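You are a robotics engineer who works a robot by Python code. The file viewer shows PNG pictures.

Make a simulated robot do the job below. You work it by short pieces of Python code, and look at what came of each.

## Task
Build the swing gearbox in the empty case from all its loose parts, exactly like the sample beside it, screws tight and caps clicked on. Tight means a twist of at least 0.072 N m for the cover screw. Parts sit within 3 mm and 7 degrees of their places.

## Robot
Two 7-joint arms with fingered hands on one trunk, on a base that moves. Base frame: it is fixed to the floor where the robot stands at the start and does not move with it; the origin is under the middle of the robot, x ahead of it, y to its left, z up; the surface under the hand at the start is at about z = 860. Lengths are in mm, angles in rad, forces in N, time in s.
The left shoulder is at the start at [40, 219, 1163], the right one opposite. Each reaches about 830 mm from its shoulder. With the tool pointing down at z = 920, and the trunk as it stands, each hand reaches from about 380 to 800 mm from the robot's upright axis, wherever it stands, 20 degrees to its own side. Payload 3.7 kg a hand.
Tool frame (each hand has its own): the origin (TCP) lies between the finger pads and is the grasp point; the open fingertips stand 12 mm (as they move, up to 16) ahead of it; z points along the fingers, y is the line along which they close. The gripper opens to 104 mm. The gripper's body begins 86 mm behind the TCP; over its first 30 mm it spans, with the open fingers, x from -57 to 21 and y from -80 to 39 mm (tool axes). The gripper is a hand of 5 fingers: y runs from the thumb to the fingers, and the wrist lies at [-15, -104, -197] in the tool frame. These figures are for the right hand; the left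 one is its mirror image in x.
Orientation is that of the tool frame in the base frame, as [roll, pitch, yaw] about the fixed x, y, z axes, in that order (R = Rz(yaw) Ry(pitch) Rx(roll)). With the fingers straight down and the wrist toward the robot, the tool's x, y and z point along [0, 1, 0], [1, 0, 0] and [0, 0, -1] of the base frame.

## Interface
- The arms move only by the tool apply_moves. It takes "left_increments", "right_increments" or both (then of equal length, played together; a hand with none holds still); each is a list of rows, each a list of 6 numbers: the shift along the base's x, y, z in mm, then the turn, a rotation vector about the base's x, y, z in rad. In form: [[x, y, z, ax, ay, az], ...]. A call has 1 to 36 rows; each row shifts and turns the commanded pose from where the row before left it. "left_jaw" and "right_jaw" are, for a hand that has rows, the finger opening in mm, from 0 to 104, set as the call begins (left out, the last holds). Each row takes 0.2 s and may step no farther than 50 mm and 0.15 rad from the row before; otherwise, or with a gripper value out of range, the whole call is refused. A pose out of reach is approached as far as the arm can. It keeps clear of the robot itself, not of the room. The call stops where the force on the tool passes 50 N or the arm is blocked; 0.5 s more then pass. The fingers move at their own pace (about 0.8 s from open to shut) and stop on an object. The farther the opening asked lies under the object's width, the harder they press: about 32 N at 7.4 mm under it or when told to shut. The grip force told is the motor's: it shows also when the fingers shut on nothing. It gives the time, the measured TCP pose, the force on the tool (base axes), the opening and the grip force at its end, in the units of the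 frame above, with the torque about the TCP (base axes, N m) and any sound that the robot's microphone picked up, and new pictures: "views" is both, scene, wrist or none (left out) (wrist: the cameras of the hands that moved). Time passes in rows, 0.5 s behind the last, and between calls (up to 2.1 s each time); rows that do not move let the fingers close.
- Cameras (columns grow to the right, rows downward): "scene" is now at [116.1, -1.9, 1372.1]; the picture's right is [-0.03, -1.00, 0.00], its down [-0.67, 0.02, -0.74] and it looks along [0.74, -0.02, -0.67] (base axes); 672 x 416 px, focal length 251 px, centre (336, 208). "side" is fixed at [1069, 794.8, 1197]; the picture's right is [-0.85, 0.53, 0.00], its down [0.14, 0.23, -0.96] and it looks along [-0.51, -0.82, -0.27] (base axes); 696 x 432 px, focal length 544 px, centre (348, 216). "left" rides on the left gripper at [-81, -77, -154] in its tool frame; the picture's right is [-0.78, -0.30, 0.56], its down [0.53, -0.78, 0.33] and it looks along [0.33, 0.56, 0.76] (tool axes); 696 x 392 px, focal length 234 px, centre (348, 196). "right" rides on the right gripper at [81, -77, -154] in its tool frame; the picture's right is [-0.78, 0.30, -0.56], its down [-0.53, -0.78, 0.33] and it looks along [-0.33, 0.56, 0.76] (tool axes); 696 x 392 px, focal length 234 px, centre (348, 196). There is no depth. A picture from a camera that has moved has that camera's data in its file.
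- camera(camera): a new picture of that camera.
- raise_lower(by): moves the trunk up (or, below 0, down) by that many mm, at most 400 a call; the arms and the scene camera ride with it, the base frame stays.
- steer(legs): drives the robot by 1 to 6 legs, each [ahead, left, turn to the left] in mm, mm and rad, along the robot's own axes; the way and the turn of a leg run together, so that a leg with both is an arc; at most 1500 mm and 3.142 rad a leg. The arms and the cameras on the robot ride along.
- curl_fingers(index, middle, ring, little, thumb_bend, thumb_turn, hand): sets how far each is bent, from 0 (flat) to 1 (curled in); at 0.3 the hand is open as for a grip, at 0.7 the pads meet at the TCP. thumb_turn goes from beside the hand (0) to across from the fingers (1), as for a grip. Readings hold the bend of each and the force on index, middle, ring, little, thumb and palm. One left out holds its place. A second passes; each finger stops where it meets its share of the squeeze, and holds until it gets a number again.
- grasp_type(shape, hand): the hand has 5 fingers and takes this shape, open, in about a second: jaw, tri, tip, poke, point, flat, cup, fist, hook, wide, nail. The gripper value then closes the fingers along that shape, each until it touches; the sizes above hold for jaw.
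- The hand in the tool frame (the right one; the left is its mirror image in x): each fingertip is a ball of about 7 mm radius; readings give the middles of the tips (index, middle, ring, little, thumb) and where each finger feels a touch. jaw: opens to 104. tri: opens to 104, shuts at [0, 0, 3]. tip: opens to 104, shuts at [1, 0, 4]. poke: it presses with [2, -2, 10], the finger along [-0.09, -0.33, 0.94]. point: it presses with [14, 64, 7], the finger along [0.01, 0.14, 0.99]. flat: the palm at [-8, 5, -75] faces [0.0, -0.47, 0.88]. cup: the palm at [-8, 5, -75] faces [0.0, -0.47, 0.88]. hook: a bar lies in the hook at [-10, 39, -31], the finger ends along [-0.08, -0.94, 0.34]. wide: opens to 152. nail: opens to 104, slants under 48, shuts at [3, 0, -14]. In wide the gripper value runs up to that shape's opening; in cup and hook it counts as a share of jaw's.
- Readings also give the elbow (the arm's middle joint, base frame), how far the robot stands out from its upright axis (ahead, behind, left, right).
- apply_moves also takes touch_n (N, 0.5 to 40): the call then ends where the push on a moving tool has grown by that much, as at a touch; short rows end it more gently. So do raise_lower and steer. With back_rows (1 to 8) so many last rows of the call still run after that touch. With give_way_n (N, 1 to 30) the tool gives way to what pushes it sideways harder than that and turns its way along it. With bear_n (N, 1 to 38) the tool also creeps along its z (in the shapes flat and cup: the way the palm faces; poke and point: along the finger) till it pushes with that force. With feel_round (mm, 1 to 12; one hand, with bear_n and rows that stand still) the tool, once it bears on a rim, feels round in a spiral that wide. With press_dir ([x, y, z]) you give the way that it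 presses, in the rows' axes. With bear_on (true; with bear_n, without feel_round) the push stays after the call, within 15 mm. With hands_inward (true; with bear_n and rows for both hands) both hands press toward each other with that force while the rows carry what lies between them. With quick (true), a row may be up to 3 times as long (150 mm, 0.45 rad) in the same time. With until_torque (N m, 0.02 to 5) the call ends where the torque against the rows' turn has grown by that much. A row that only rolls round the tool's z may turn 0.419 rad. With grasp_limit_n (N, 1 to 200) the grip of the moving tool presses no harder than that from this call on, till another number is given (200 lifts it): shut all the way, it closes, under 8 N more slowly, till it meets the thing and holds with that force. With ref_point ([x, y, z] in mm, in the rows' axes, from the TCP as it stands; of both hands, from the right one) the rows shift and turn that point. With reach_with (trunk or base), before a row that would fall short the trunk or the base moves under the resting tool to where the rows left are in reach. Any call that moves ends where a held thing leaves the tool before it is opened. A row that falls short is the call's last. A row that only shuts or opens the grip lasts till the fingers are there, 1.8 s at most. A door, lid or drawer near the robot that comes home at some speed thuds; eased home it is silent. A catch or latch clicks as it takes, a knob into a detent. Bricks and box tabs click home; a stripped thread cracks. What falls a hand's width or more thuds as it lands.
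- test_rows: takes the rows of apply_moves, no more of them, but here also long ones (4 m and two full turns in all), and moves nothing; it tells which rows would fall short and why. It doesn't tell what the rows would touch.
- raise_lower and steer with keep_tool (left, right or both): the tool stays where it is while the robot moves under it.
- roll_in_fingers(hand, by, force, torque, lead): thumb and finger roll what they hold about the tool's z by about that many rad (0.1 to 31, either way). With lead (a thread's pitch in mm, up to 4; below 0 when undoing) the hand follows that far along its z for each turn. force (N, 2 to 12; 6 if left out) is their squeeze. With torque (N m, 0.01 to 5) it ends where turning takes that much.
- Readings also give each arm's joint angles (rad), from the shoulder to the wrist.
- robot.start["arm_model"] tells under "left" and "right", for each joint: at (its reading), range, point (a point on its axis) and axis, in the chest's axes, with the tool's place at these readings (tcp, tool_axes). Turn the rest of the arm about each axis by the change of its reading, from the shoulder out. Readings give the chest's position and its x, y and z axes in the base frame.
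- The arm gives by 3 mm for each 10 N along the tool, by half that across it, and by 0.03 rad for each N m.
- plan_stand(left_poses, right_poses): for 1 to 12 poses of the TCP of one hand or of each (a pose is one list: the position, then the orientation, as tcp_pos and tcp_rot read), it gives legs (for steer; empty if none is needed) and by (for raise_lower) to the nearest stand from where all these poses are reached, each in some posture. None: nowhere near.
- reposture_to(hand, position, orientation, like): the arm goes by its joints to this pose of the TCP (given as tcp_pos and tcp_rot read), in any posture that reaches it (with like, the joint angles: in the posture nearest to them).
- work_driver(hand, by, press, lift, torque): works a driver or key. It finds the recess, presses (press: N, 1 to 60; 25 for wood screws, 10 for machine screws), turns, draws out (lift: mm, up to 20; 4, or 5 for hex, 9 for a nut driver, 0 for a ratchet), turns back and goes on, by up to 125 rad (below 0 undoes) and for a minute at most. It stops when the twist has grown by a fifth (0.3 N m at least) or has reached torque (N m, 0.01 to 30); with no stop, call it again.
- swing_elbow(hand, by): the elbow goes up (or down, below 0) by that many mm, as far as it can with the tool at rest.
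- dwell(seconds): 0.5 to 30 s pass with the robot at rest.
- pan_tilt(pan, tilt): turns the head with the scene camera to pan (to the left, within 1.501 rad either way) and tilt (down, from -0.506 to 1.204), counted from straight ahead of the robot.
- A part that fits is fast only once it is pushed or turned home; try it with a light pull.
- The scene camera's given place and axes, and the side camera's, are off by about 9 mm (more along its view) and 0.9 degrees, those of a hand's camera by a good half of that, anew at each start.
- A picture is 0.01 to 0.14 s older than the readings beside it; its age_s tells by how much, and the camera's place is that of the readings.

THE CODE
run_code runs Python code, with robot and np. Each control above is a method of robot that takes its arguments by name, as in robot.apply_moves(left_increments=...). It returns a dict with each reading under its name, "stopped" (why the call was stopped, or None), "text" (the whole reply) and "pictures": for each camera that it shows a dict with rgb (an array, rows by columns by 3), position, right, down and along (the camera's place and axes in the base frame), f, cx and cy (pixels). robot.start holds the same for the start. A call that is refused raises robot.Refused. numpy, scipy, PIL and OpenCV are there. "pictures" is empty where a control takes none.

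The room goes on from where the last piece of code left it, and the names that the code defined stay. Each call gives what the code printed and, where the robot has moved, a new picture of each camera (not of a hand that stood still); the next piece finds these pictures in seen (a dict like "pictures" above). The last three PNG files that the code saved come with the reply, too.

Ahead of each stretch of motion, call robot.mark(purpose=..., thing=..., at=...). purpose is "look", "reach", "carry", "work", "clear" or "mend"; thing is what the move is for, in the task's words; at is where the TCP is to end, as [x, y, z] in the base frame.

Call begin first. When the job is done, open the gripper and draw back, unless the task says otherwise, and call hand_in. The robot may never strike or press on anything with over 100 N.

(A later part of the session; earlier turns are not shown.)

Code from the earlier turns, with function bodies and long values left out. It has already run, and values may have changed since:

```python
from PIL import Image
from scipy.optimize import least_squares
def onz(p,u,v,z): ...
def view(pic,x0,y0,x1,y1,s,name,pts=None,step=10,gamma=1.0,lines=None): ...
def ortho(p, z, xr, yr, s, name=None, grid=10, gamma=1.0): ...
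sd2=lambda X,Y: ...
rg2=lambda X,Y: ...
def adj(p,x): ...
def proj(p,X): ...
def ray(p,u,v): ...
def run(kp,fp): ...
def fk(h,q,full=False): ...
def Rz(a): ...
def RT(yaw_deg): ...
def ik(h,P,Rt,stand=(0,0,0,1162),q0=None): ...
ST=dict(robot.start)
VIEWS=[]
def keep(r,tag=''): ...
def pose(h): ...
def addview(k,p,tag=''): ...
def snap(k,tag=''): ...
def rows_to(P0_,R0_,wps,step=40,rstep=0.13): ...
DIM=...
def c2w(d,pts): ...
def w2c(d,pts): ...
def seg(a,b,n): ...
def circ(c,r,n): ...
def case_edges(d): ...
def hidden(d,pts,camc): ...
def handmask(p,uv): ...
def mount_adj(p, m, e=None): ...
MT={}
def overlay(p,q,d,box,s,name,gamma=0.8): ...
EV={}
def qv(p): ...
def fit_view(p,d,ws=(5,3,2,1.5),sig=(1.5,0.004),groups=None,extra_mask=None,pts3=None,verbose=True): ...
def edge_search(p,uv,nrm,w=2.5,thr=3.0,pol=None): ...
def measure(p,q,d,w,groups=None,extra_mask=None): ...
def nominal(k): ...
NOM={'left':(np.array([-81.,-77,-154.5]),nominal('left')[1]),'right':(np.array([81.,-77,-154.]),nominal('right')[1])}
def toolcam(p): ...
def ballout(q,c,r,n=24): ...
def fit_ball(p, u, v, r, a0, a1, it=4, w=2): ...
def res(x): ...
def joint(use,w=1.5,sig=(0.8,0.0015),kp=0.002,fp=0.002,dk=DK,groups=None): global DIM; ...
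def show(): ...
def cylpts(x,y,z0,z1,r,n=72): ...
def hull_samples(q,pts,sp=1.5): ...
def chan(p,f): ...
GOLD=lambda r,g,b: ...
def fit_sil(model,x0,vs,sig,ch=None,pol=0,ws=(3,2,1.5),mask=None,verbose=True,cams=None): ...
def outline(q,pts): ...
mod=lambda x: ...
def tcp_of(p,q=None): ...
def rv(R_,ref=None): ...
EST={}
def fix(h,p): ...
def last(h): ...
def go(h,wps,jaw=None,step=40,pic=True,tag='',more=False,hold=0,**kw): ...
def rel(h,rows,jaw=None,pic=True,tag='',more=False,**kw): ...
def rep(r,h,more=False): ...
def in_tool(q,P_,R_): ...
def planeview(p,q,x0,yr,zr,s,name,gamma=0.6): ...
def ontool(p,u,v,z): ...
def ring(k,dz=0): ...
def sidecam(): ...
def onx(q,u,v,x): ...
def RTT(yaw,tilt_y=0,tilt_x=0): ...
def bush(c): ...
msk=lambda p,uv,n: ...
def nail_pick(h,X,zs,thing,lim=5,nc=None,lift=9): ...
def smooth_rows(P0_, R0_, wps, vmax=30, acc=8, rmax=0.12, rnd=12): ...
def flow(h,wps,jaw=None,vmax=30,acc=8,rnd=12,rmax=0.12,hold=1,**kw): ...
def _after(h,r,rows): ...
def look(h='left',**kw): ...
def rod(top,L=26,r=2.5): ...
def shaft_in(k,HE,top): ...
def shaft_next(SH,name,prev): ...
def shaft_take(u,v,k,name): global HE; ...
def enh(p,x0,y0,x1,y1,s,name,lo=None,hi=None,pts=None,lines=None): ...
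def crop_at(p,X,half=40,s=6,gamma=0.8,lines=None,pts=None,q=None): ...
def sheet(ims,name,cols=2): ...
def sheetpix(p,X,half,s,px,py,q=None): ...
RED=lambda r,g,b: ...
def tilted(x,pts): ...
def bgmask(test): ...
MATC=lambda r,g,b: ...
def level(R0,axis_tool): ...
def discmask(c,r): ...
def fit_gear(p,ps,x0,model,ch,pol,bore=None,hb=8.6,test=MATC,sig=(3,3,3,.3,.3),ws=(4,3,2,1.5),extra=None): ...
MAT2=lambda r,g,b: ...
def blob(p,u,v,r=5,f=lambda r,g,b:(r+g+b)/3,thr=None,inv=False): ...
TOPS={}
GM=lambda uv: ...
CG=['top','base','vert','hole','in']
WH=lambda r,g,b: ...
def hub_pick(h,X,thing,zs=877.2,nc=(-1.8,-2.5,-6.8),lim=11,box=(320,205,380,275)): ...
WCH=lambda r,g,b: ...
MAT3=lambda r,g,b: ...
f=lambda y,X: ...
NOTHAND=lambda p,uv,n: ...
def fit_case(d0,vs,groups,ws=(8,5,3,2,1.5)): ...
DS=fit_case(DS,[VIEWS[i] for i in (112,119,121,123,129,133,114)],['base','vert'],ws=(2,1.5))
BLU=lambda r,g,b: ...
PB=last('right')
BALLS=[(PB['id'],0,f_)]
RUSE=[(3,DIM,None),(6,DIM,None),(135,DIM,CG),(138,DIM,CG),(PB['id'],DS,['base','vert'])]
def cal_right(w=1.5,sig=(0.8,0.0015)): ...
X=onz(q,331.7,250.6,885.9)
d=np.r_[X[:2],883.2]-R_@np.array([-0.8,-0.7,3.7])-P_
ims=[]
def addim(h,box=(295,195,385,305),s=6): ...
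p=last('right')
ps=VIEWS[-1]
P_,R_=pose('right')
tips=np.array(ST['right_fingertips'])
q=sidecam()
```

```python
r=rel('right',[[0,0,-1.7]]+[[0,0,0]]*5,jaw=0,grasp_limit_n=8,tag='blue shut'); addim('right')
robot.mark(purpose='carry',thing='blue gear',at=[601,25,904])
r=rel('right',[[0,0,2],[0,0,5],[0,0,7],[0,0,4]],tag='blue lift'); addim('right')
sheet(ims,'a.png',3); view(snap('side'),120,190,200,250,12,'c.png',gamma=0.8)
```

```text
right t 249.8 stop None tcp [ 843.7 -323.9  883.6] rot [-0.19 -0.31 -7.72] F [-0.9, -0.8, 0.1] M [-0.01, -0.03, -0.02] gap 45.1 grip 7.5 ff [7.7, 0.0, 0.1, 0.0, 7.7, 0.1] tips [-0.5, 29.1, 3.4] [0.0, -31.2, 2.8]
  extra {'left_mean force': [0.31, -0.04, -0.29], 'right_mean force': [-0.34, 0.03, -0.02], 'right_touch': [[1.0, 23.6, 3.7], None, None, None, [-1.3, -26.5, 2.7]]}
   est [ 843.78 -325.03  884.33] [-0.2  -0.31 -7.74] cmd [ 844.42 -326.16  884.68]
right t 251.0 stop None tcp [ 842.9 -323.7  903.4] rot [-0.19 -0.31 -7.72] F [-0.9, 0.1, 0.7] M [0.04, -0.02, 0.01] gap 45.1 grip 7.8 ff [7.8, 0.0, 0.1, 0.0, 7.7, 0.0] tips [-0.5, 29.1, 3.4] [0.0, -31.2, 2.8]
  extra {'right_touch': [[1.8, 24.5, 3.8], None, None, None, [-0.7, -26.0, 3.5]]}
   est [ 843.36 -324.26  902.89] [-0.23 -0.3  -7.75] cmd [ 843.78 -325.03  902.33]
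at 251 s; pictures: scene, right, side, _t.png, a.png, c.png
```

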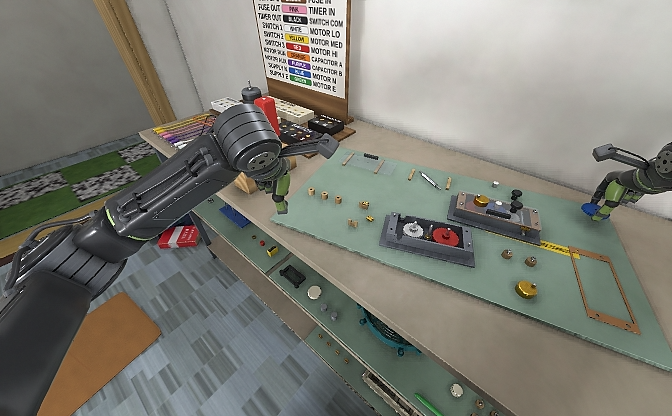

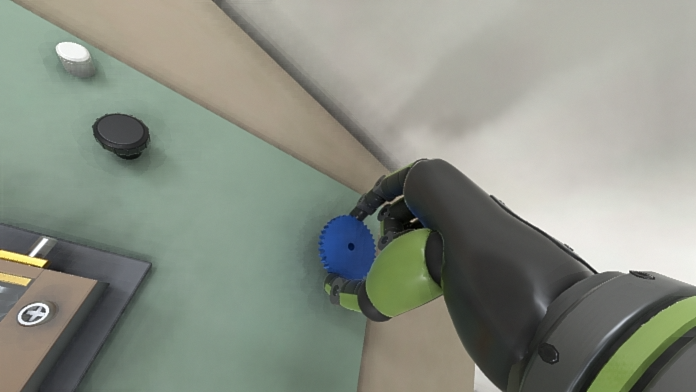

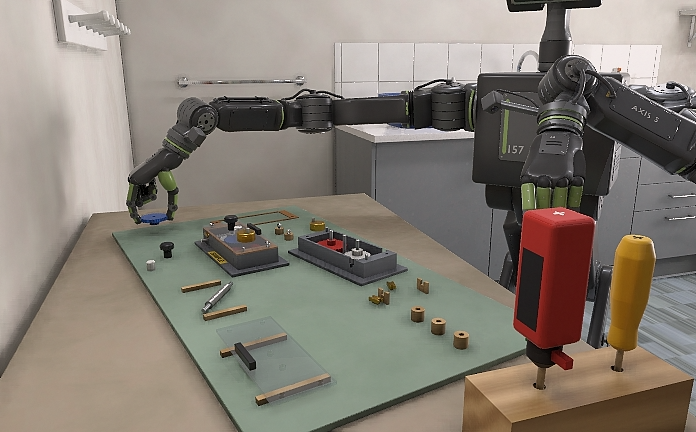

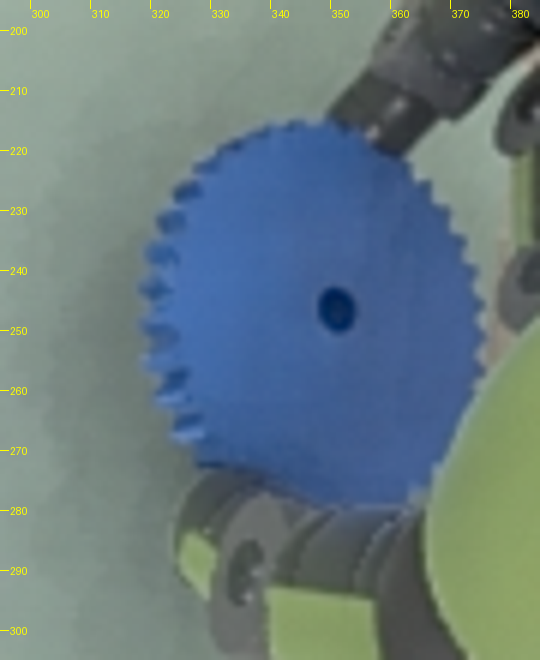

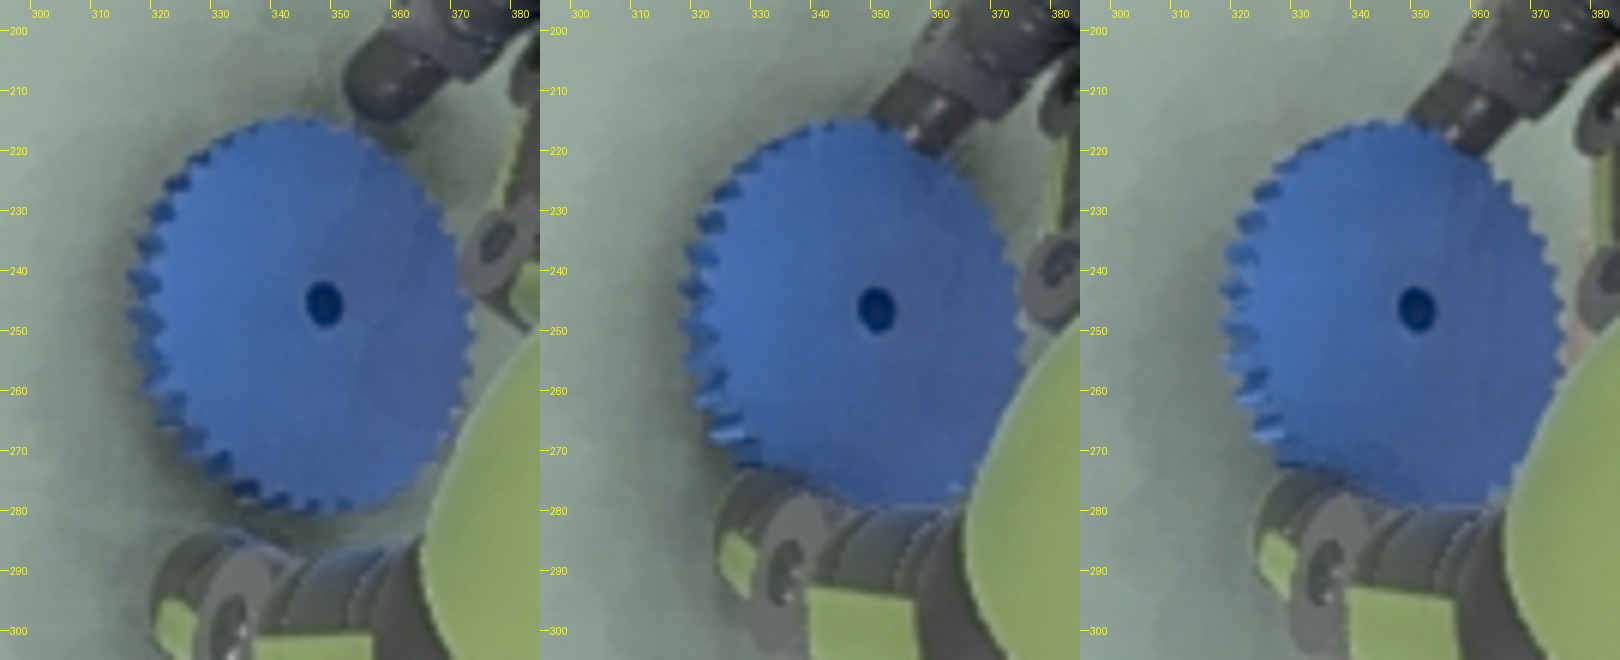

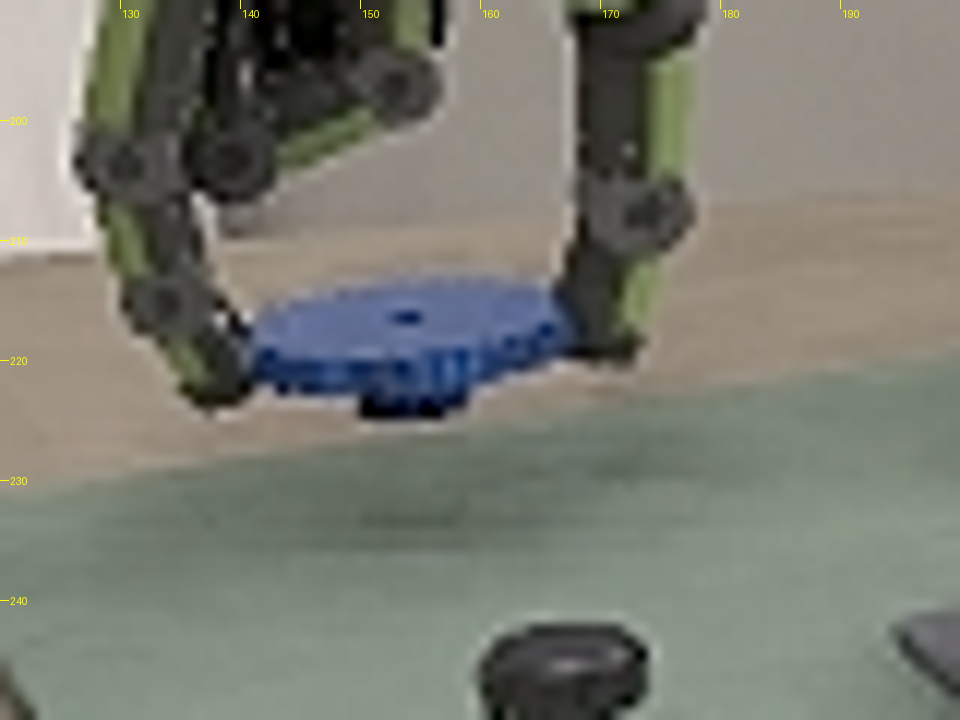

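```python
p=last('right'); P_,R_=EST['right']; tc=toolcam(p)
xt=fit_sil(lambda x:cylpts(0,0,0,6.7,25.55)+x,[-1,-1,-0.5],[p],[3,3,3],ch=BLU,pol=-1,cams=[tc],mask=bgmask(lambda r,g,b:(g>110)&(abs(r-g)<40)))
GT=ontool(p,351.1,246.6,-0.6); print(GT); GB=GT+[0,0,15.4]
Rg=RT(58); ST2=np.r_[(TOPS[2][:2]+ring(2)[:2])/2,916.5]; tg=ST2-Rg@GB
robot.mark(purpose='carry',thing='blue gear',at=(tg-[0,0,27]).round().tolist())
r=flow('right',[(P_+[-10,14,66],None),(tg+[30,-42,44],Rg),(tg+[0,0,10],None)],vmax=36,acc=7,rnd=22,hold=2,tag='blue over shaft')
ps=snap('side'); p=last('right'); GMR=lambda uv:np.hypot(uv[:,0]-346,uv[:,1]-247)<42
p['mask']=GMR; p=look('right',groups=CG,extra_mask=GMR); q=qv(p); P_,R_=EST['right']
overlay(p,q,DIM,(200,130,480,380),4,'a.png'); view(ps,305,185,385,265,12,'c.png',gamma=0.8,pts=proj(sidecam(),[ST2,P_+R_@GB]))
print(ST2-(P_+R_@GB))
```

```text
[-1.05 -1.15 -1.52] n 43 med px 0.18
[-2.24 -0.2  -0.6 ]
rows 20
right t 255.6 stop None tcp [599.4  25.7 941.2] rot [ 0.25  0.17 57.59] F [-0.1, -0.3, 0.6] M [0.0, 0.02, -0.01] gap 44.8 grip 8.1 ff [7.5, 0.0, 0.1, 0.1, 7.5, 0.0] tips [-0.5, 29.1, 3.4] [0.0, -31.2, 2.8]
  extra {'left_mean force': [0.03, -0.12, -0.05], 'right_mean force': [-0.04, 0.08, -0.3], 'right_touch': [[1.0, 25.3, 4.2], None, None, None, [0.1, -25.6, 3.0]]}
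   est [599.27  25.56 941.36] [ 0.17  0.08 57.74] cmd [599.28  26.21 941.3 ]
view 148 right n 157 med 0.22 e [-0.84 -0.71  1.98] [-1.03 -0.28 -0.49]
fix right [598.34  23.64 943.61] [ 0.26  0.13 57.51]
[  1.01   2.54 -12.3 ]
at 256 s; pictures: scene, right, side, a.png, c.png
```

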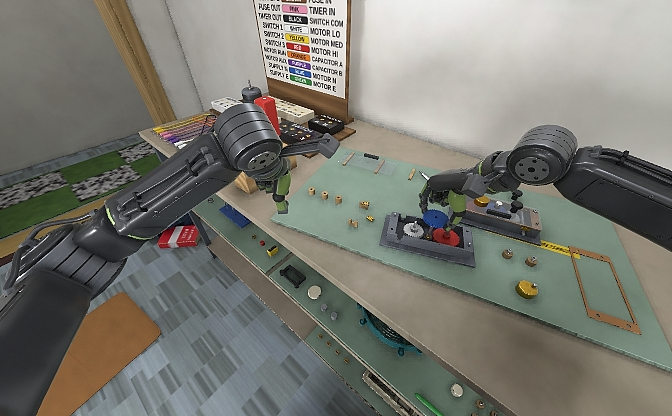

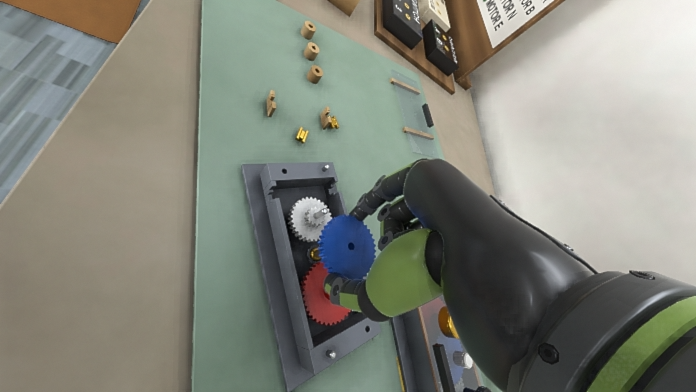

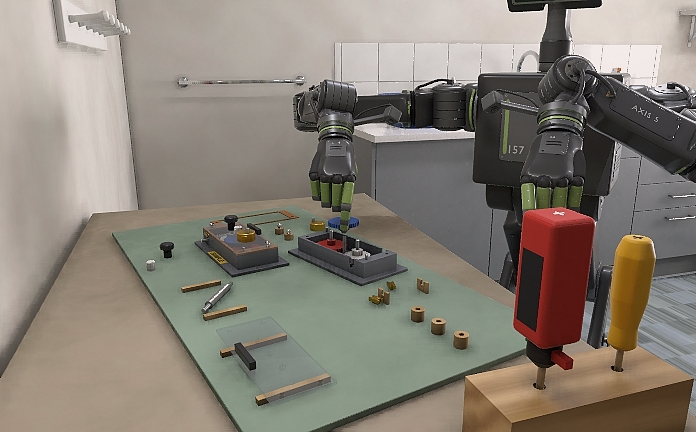

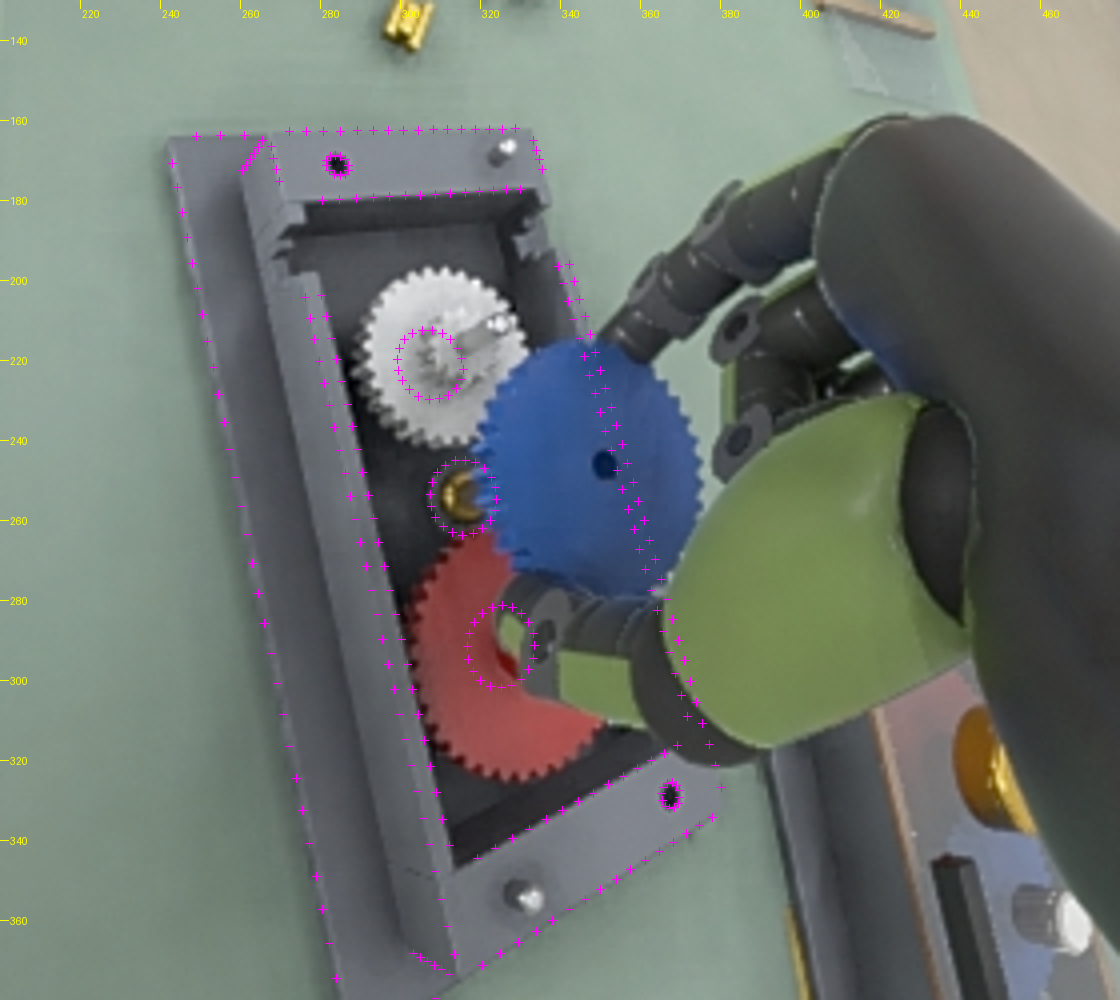

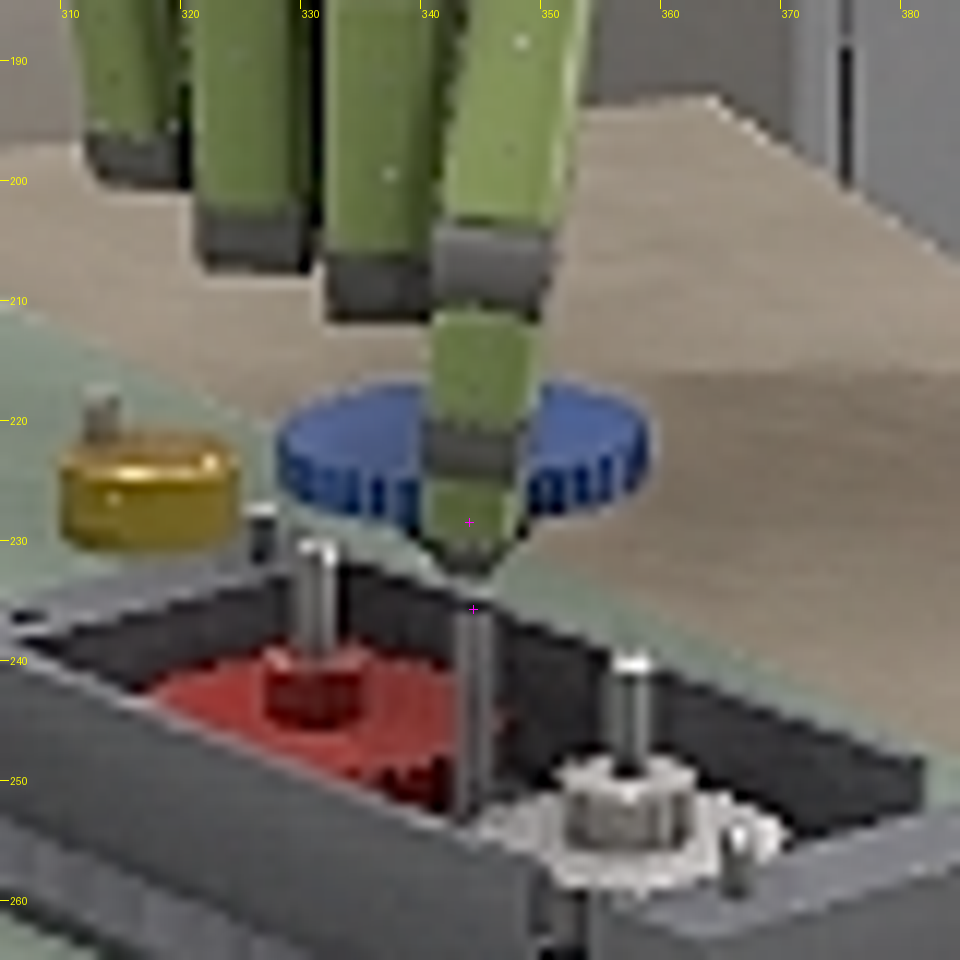

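```python
RUSE.append((p['id'],DIM,CG)); cal_right(); cal_right(); fit_view(p,DIM,groups=CG,extra_mask=GMR,sig=(2,0.004)); fix('right',p); q=qv(p); P_,R_=EST['right']
bd=cylpts(0,0,-6.7,0,25.6)
NB_=lambda r,g,b:(b<r+22)&((r+g+b)>60)
def fitblue(x0,bore):
    x0=np.array(x0,float); x=x0.copy(); vs=[p,ps]; qs=[qv(p),sidecam()]; ims=[chan(v,BLU) for v in vs]
    for w in (4,3,2,1.5):
        M=[]
        for v,qq,im in zip(vs,qs,ims):
            uv,n=hull_samples(qq,tilted(x,bd)); off,ok,st=edge_search(im,uv,n,w,pol=np.full(len(uv),-1),thr=8)
            if v is p: ok&=~((uv[:,1]>270)|((uv[:,1]<224)&(uv[:,0]>348)))
            else: ok&=~((uv[:,0]>338.5)&(uv[:,0]<351.5))
            M.append((((uv+off[:,None]*n)*n).sum(1)[ok],n[ok]))
        def res(y):
            x=y[:5]; pts=tilted(x,bd*[y[5],y[5],1]);R_=[(x-x0)/np.array([5,5,5,.1,.1]),[(y[5]-1)/0.02]]
            for qq,(h,n) in zip(qs,M):
                r=((proj(qq,pts)@n.T).max(0)-h)/0.4; R_.append(np.sign(r)*np.sqrt(2*np.log1p(r**2/2)))
            R_.append((proj(qs[0],x[:3])[0]-bore)/0.15); return np.concatenate(R_)
        o=least_squares(res,np.r_[x,1],x_scale=[1,1,1,.03,.03,.02]); x=o.x[:5]
    print(x[:3],np.degrees(x[3:]),o.x[5]*25.6,[len(m[0]) for m in M],np.median(np.abs(o.fun))*0.4); return x
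bore=blob(p,351,246.3,5,inv=True,thr=0.6); print(bore)
x=fitblue([*(P_+R_@GT),0,0],np.array(bore)); BB=tilted(x,np.array([[0,0,-15.4]]))[0]; print(ST2-BB, R_.T@(x[:3]-P_))
view(p,300,200,390,295,10,'a.png',gamma=0.8,lines=[outline(q,tilted(x,bd))]); view(ps,320,205,370,245,16,'c.png',gamma=0.8,lines=[outline(sidecam(),tilted(x,bd)),outline(sidecam(),rod(ST2))])
```

```text
3 [0.19 0.43 0.84] [ 0.8  -0.76  0.64]
6 [ 0.88 -0.67 -0.14] [-0.95 -0.77 -0.28]
135 [-0.82 -0.56 -0.68] [-0.67  1.63 -0.19]
138 [ 0.08 -0.56  0.65] [-0.24 -0.22 -0.51]
141 [ 0.53 -1.19  0.17] [-0.76 -0.54 -0.5 ]
148 [-0.31 -0.58  0.97] [-0.53 -0.12 -0.27]
[-0.11 -5.6  -0.45] [ 4.88  2.35  3.71 -1.59 -0.08] [-1.28 -0.56 -0.1  -2.76 -0.58  0.96]
3 [0.22 0.43 0.84] [ 0.8  -0.8   0.67]
6 [ 0.9  -0.67 -0.14] [-0.96 -0.78 -0.31]
135 [-0.82 -0.55 -0.64] [-0.66  1.64 -0.27]
138 [ 0.09 -0.56  0.69] [-0.26 -0.22 -0.46]
141 [ 0.51 -1.21  0.17] [-0.77 -0.52 -0.5 ]
148 [-0.3  -0.57  0.92] [-0.53 -0.11 -0.27]
[-0.09 -5.67 -0.48] [ 5.13  2.37  3.75 -1.48 -0.19] [-1.31 -0.54 -0.09 -2.79 -0.56  0.96]
view 148 right n 157 med 0.22 e [-0.43 -0.02  1.1 ] [-2.68 -0.37 -0.97]
fix right [598.77  24.02 942.71] [ 0.17  0.17 57.48]
(np.float64(351.3109667015911), np.float64(246.40425460258928))
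[601.04  22.89 943.06] [0.54 2.53] 25.897371934834723 [83, 31] 0.2532294324545156
[  0.71   1.82 -11.18] [-2.52  0.27 -0.36]
at 256 s; pictures: a.png, c.png
```

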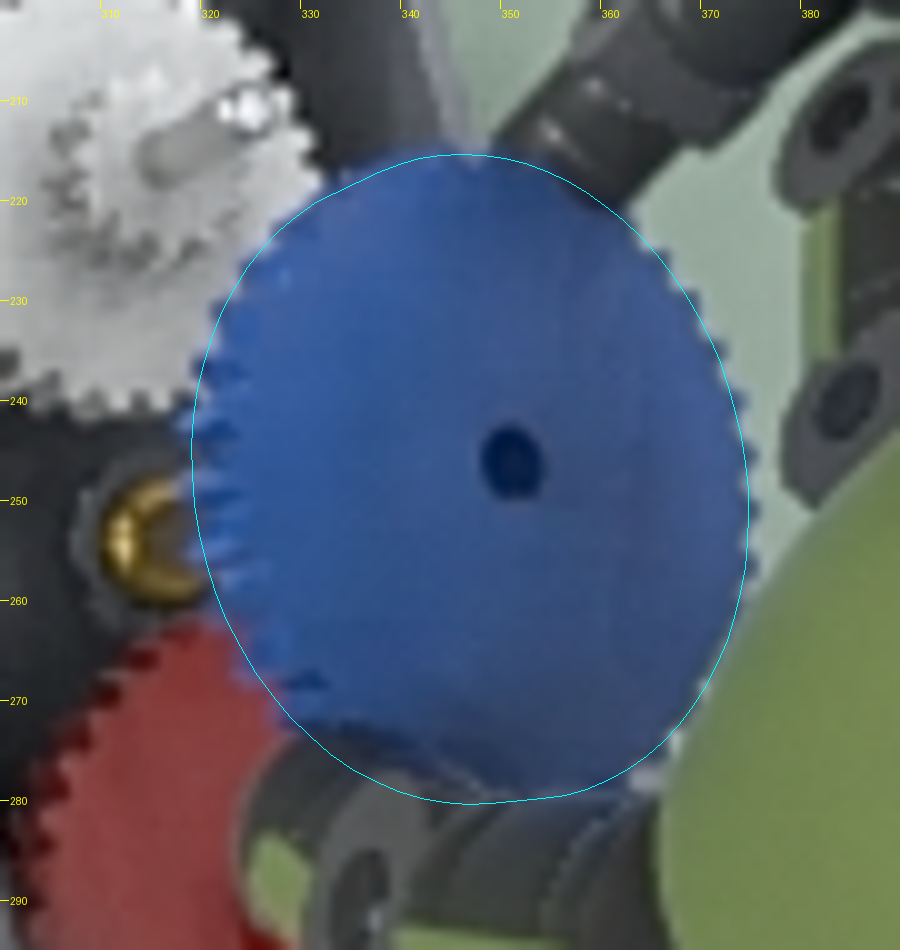

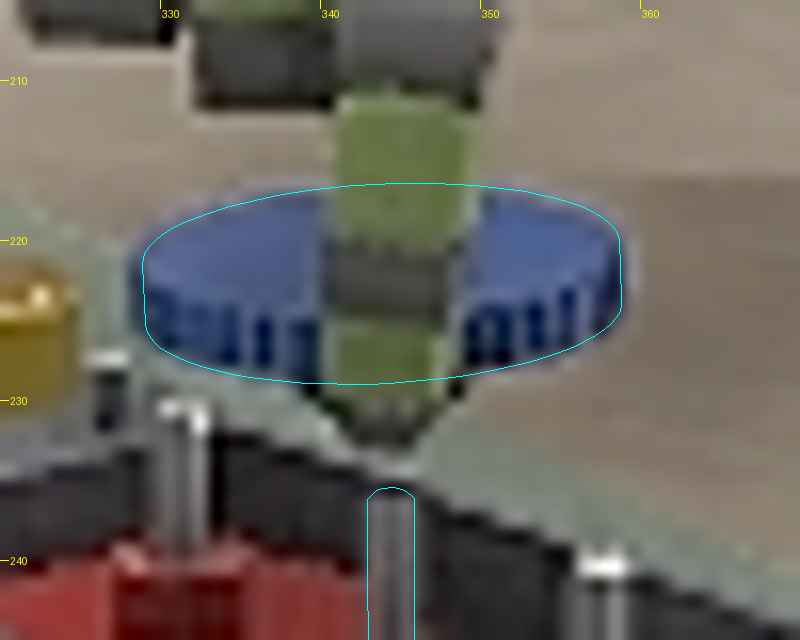

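```python
d=ST2-(x[:3]+[-0.3,0.1,-15.4]); print(d)
robot.mark(purpose='work',thing='blue gear',at=(P_+d-[0,0,27]).round().tolist())
rows=[[d[0],d[1]-0.2,-4],[0,0,d[2]+4+2.5],[0,0,-1.5],[0,0,-1.5],[0,0,-1.5],[0,0,-2],[0,0,-3],[0,0,-4],[0,0,-4],[0,0,-4],[0,0,-3],[0,0,-2.5],[0,0,-2]]
r=rel('right',rows,touch_n=2.5,tag='blue on shaft')
ps=snap('side'); p=last('right'); p['mask']=GMR; p=look('right',groups=CG,extra_mask=GMR); P_,R_=EST['right']; print('blue top',P_[2]+0.4)
view(p,280,180,400,320,7,'a.png',gamma=0.7); view(ps,305,200,385,275,12,'c.png',gamma=0.8)
```

```text
[  0.34   1.86 -11.16]
right t 258.6 stop None tcp [600.4  28.9 902.9] rot [ 0.41  0.25 57.65] F [-0.3, 0.4, 0.2] M [-0.03, -0.03, -0.01] gap 44.8 grip 8.3 ff [7.7, 0.0, 0.0, 0.0, 7.4, 0.1] tips [-0.5, 29.1, 3.4] [0.0, -31.2, 2.8]
  extra {'right_touch': [[1.4, 25.2, 3.6], None, None, None, [0.7, -25.5, 2.9]]}
   est [599.58  28.18 902.56] [ 0.35  0.27 57.59] cmd [599.1   25.68 905.05]
view 150 right n 146 med 0.18 e [-0.1  -1.05  0.99] [-0.17 -1.28 -0.55]
fix right [598.86  26.33 903.35] [ 0.24  0.23 57.5 ]
blue top 903.7484468129443
at 259 s; pictures: scene, right, side, a.png, c.png
```

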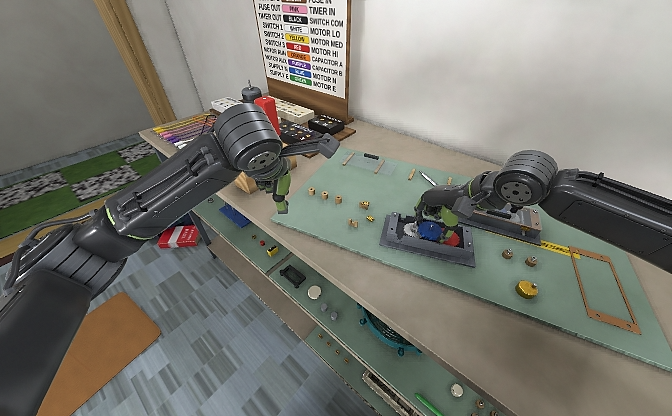

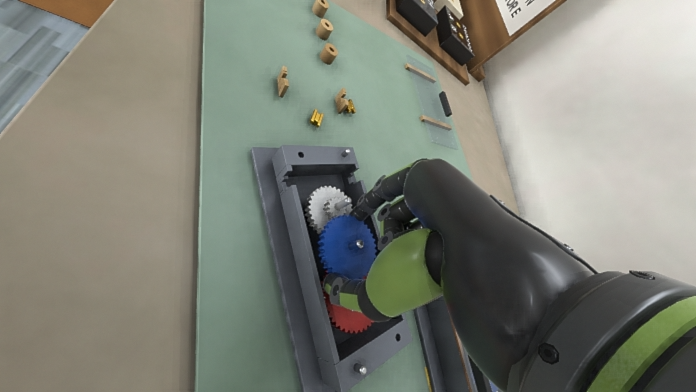

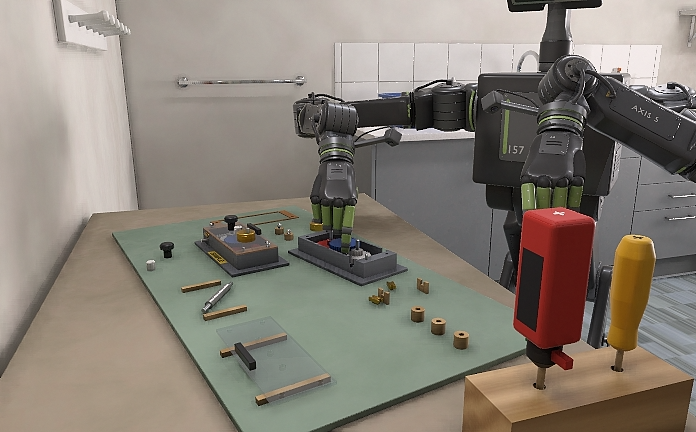

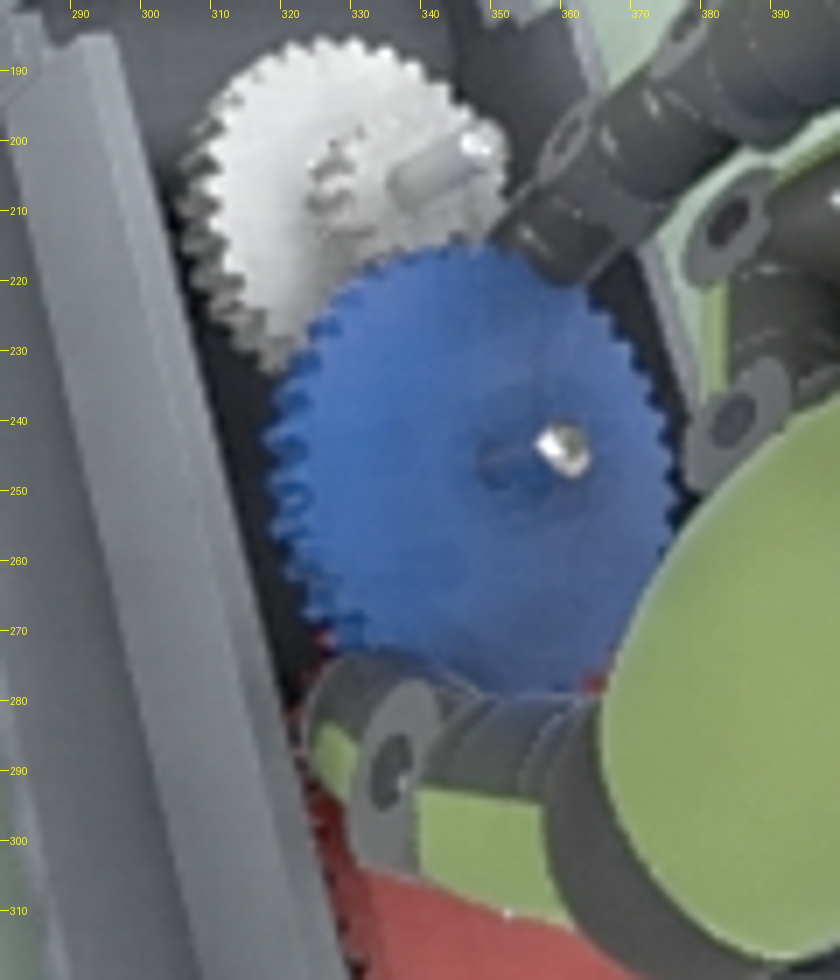

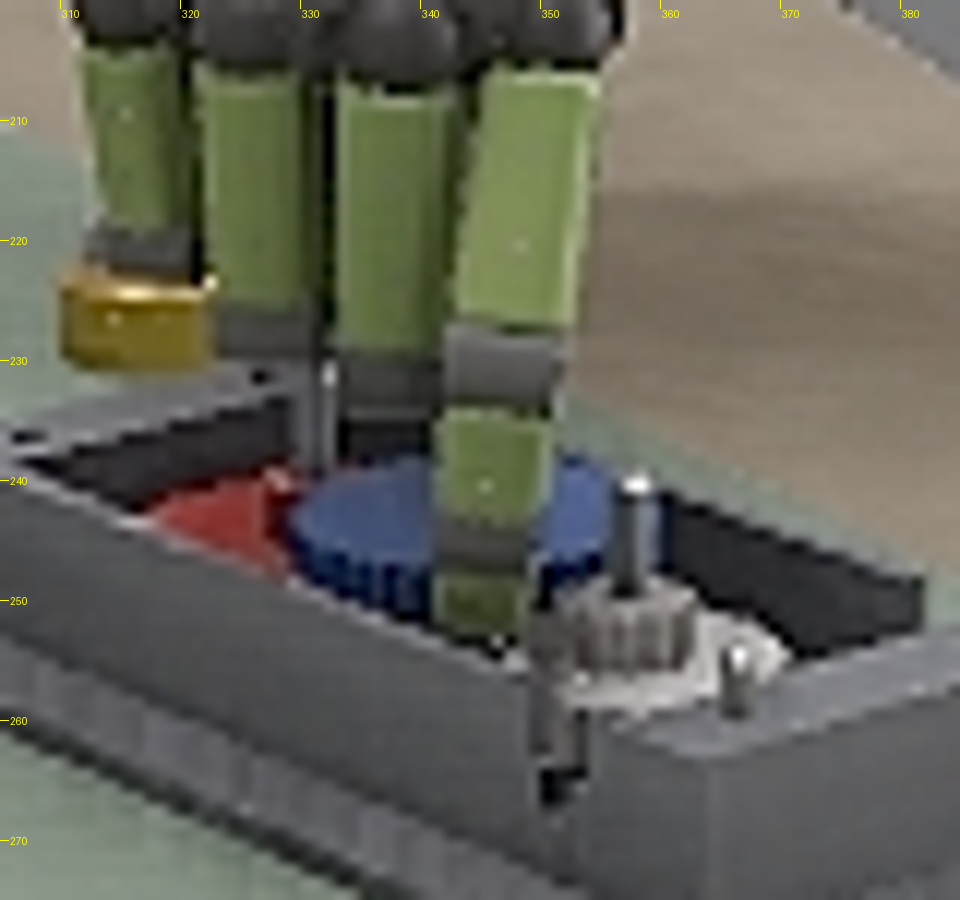

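```python
P_,R_=EST['right']; tgt=np.array([560,-20,1000.])
robot.mark(purpose='clear',thing='blue gear',at=tgt.tolist())
rows=[[0,-0.5,-0.5,0,0,0],[0]*6,[0]*6,[0,0,3,0,0,0]]+smooth_rows(P_+[0,-0.5,2.5],R_,[(P_+[0,0,40],None),(tgt,RT(40))],vmax=24,acc=8)+[[0]*6]
r=rel('right',rows,jaw=57,grasp_limit_n=20,tag='blue released')
p=look('right',groups=CG); q=qv(p); RUSE.append((p['id'],DIM,CG))
L=[proj(q,circ([*ring(2)[:2],900],25.8,73)[0]),proj(q,circ([*ring(1)[:2],900],9.2,40)[0]),proj(q,circ([*ring(3)[:2],900],7.4,40)[0])]
u,v=proj(q,ring(2,10))[0].astype(int); view(p,u-60,v-65,u+60,v+65,8,'a.png',gamma=0.8,lines=L)
ps=snap('side'); q=sidecam(); view(ps,305,215,385,275,12,'c.png',gamma=0.8,lines=[proj(q,circ([*ring(2)[:2],900],25.8,73)[0])])
```

```text
right t 262.5 stop None tcp [ 562.3  -19.5 1000.1] rot [ 0.17 -0.29 40.46] F [0.0, -0.9, 0.1] M [-0.01, -0.01, 0.02] gap 56.7 grip 0.0 ff [0.1, 0.0, 0.0, 0.0, 0.1, 0.0] tips [0.5, 35.5, 4.1] [0.1, -37.5, 3.3]
   est [ 561.05  -20.01 1000.15] [ 0.07 -0.18 40.29] cmd [ 560.  -20. 1000.]
view 152 right n 141 med 0.17 e [-0.16  0.03  0.53] [ 0.18  0.19 -1.12]
fix right [ 561.    -20.62 1000.92] [ 0.07 -0.32 40.44]
at 262 s; pictures: scene, right, side, a.png, c.png
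```

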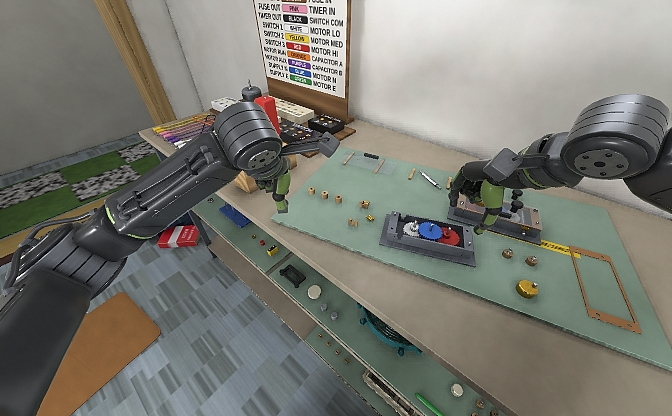

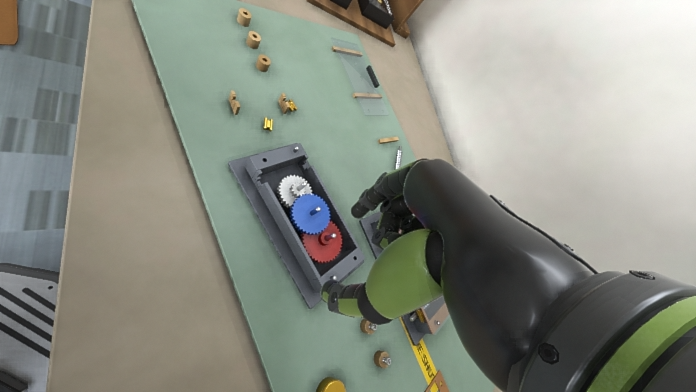

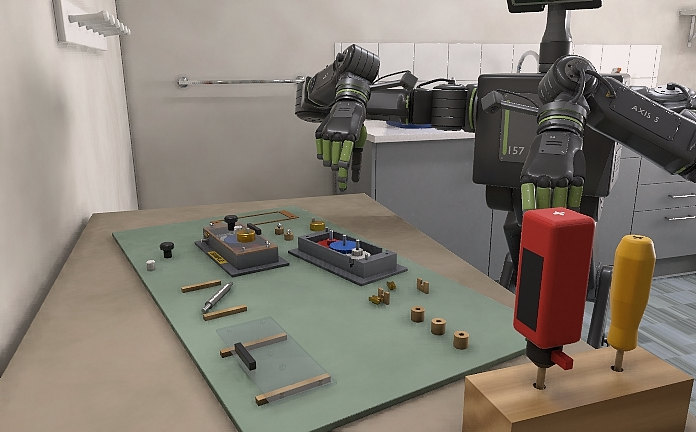

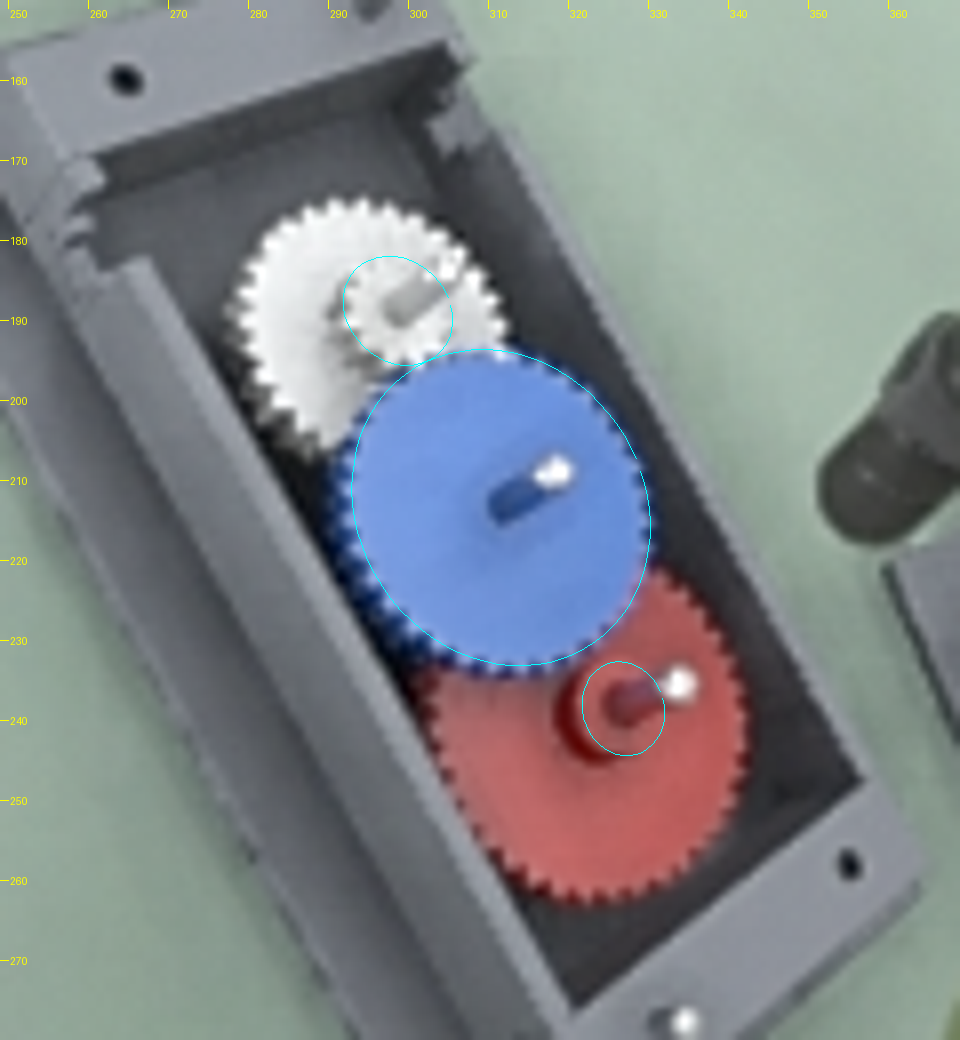

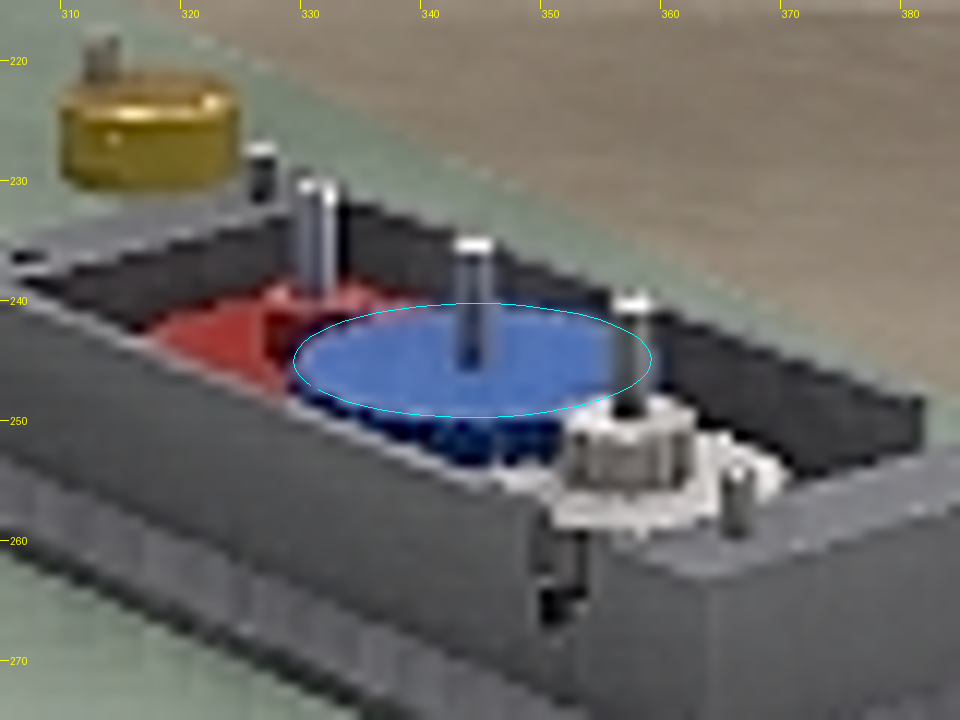

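```python
cal_right()
ims=[]
for i in (107,110,114,115):
    ims.append(ortho(qv(VIEWS[i]),875.5,(785,900),(0,120),4.5,gamma=0.9))
sheet(ims,'a.png')
view(VIEWS[110],370,25,515,85,8,'b.png',gamma=0.9)
ims=[]
for i in (112,119,121,123):
    ims.append(crop_at(VIEWS[i],c2w(DS,np.array([[40,62,-10]]))[0],36,8))
sheet(ims,'c.png')
```

```text
3 [0.2  0.44 0.84] [ 0.78 -0.78  0.77]
6 [ 0.89 -0.67 -0.16] [-1.   -0.77 -0.18]
135 [-0.82 -0.55 -0.66] [-0.69  1.68 -0.21]
138 [ 0.08 -0.56  0.67] [-0.3  -0.2  -0.34]
141 [ 0.49 -1.27  0.16] [-0.81 -0.52 -0.49]
148 [-0.25 -0.56  0.85] [-0.57 -0.13 -0.13]
152 [-0.03  0.04  0.18] [ 0.22 -0.01 -0.57]
[-0.11 -5.73 -0.56] [ 5.35  2.19  3.54 -1.42 -0.23] [-1.34 -0.54 -0.08 -2.82 -0.55  0.98]
at 262 s; pictures: b.png, _t.png, c.png
```

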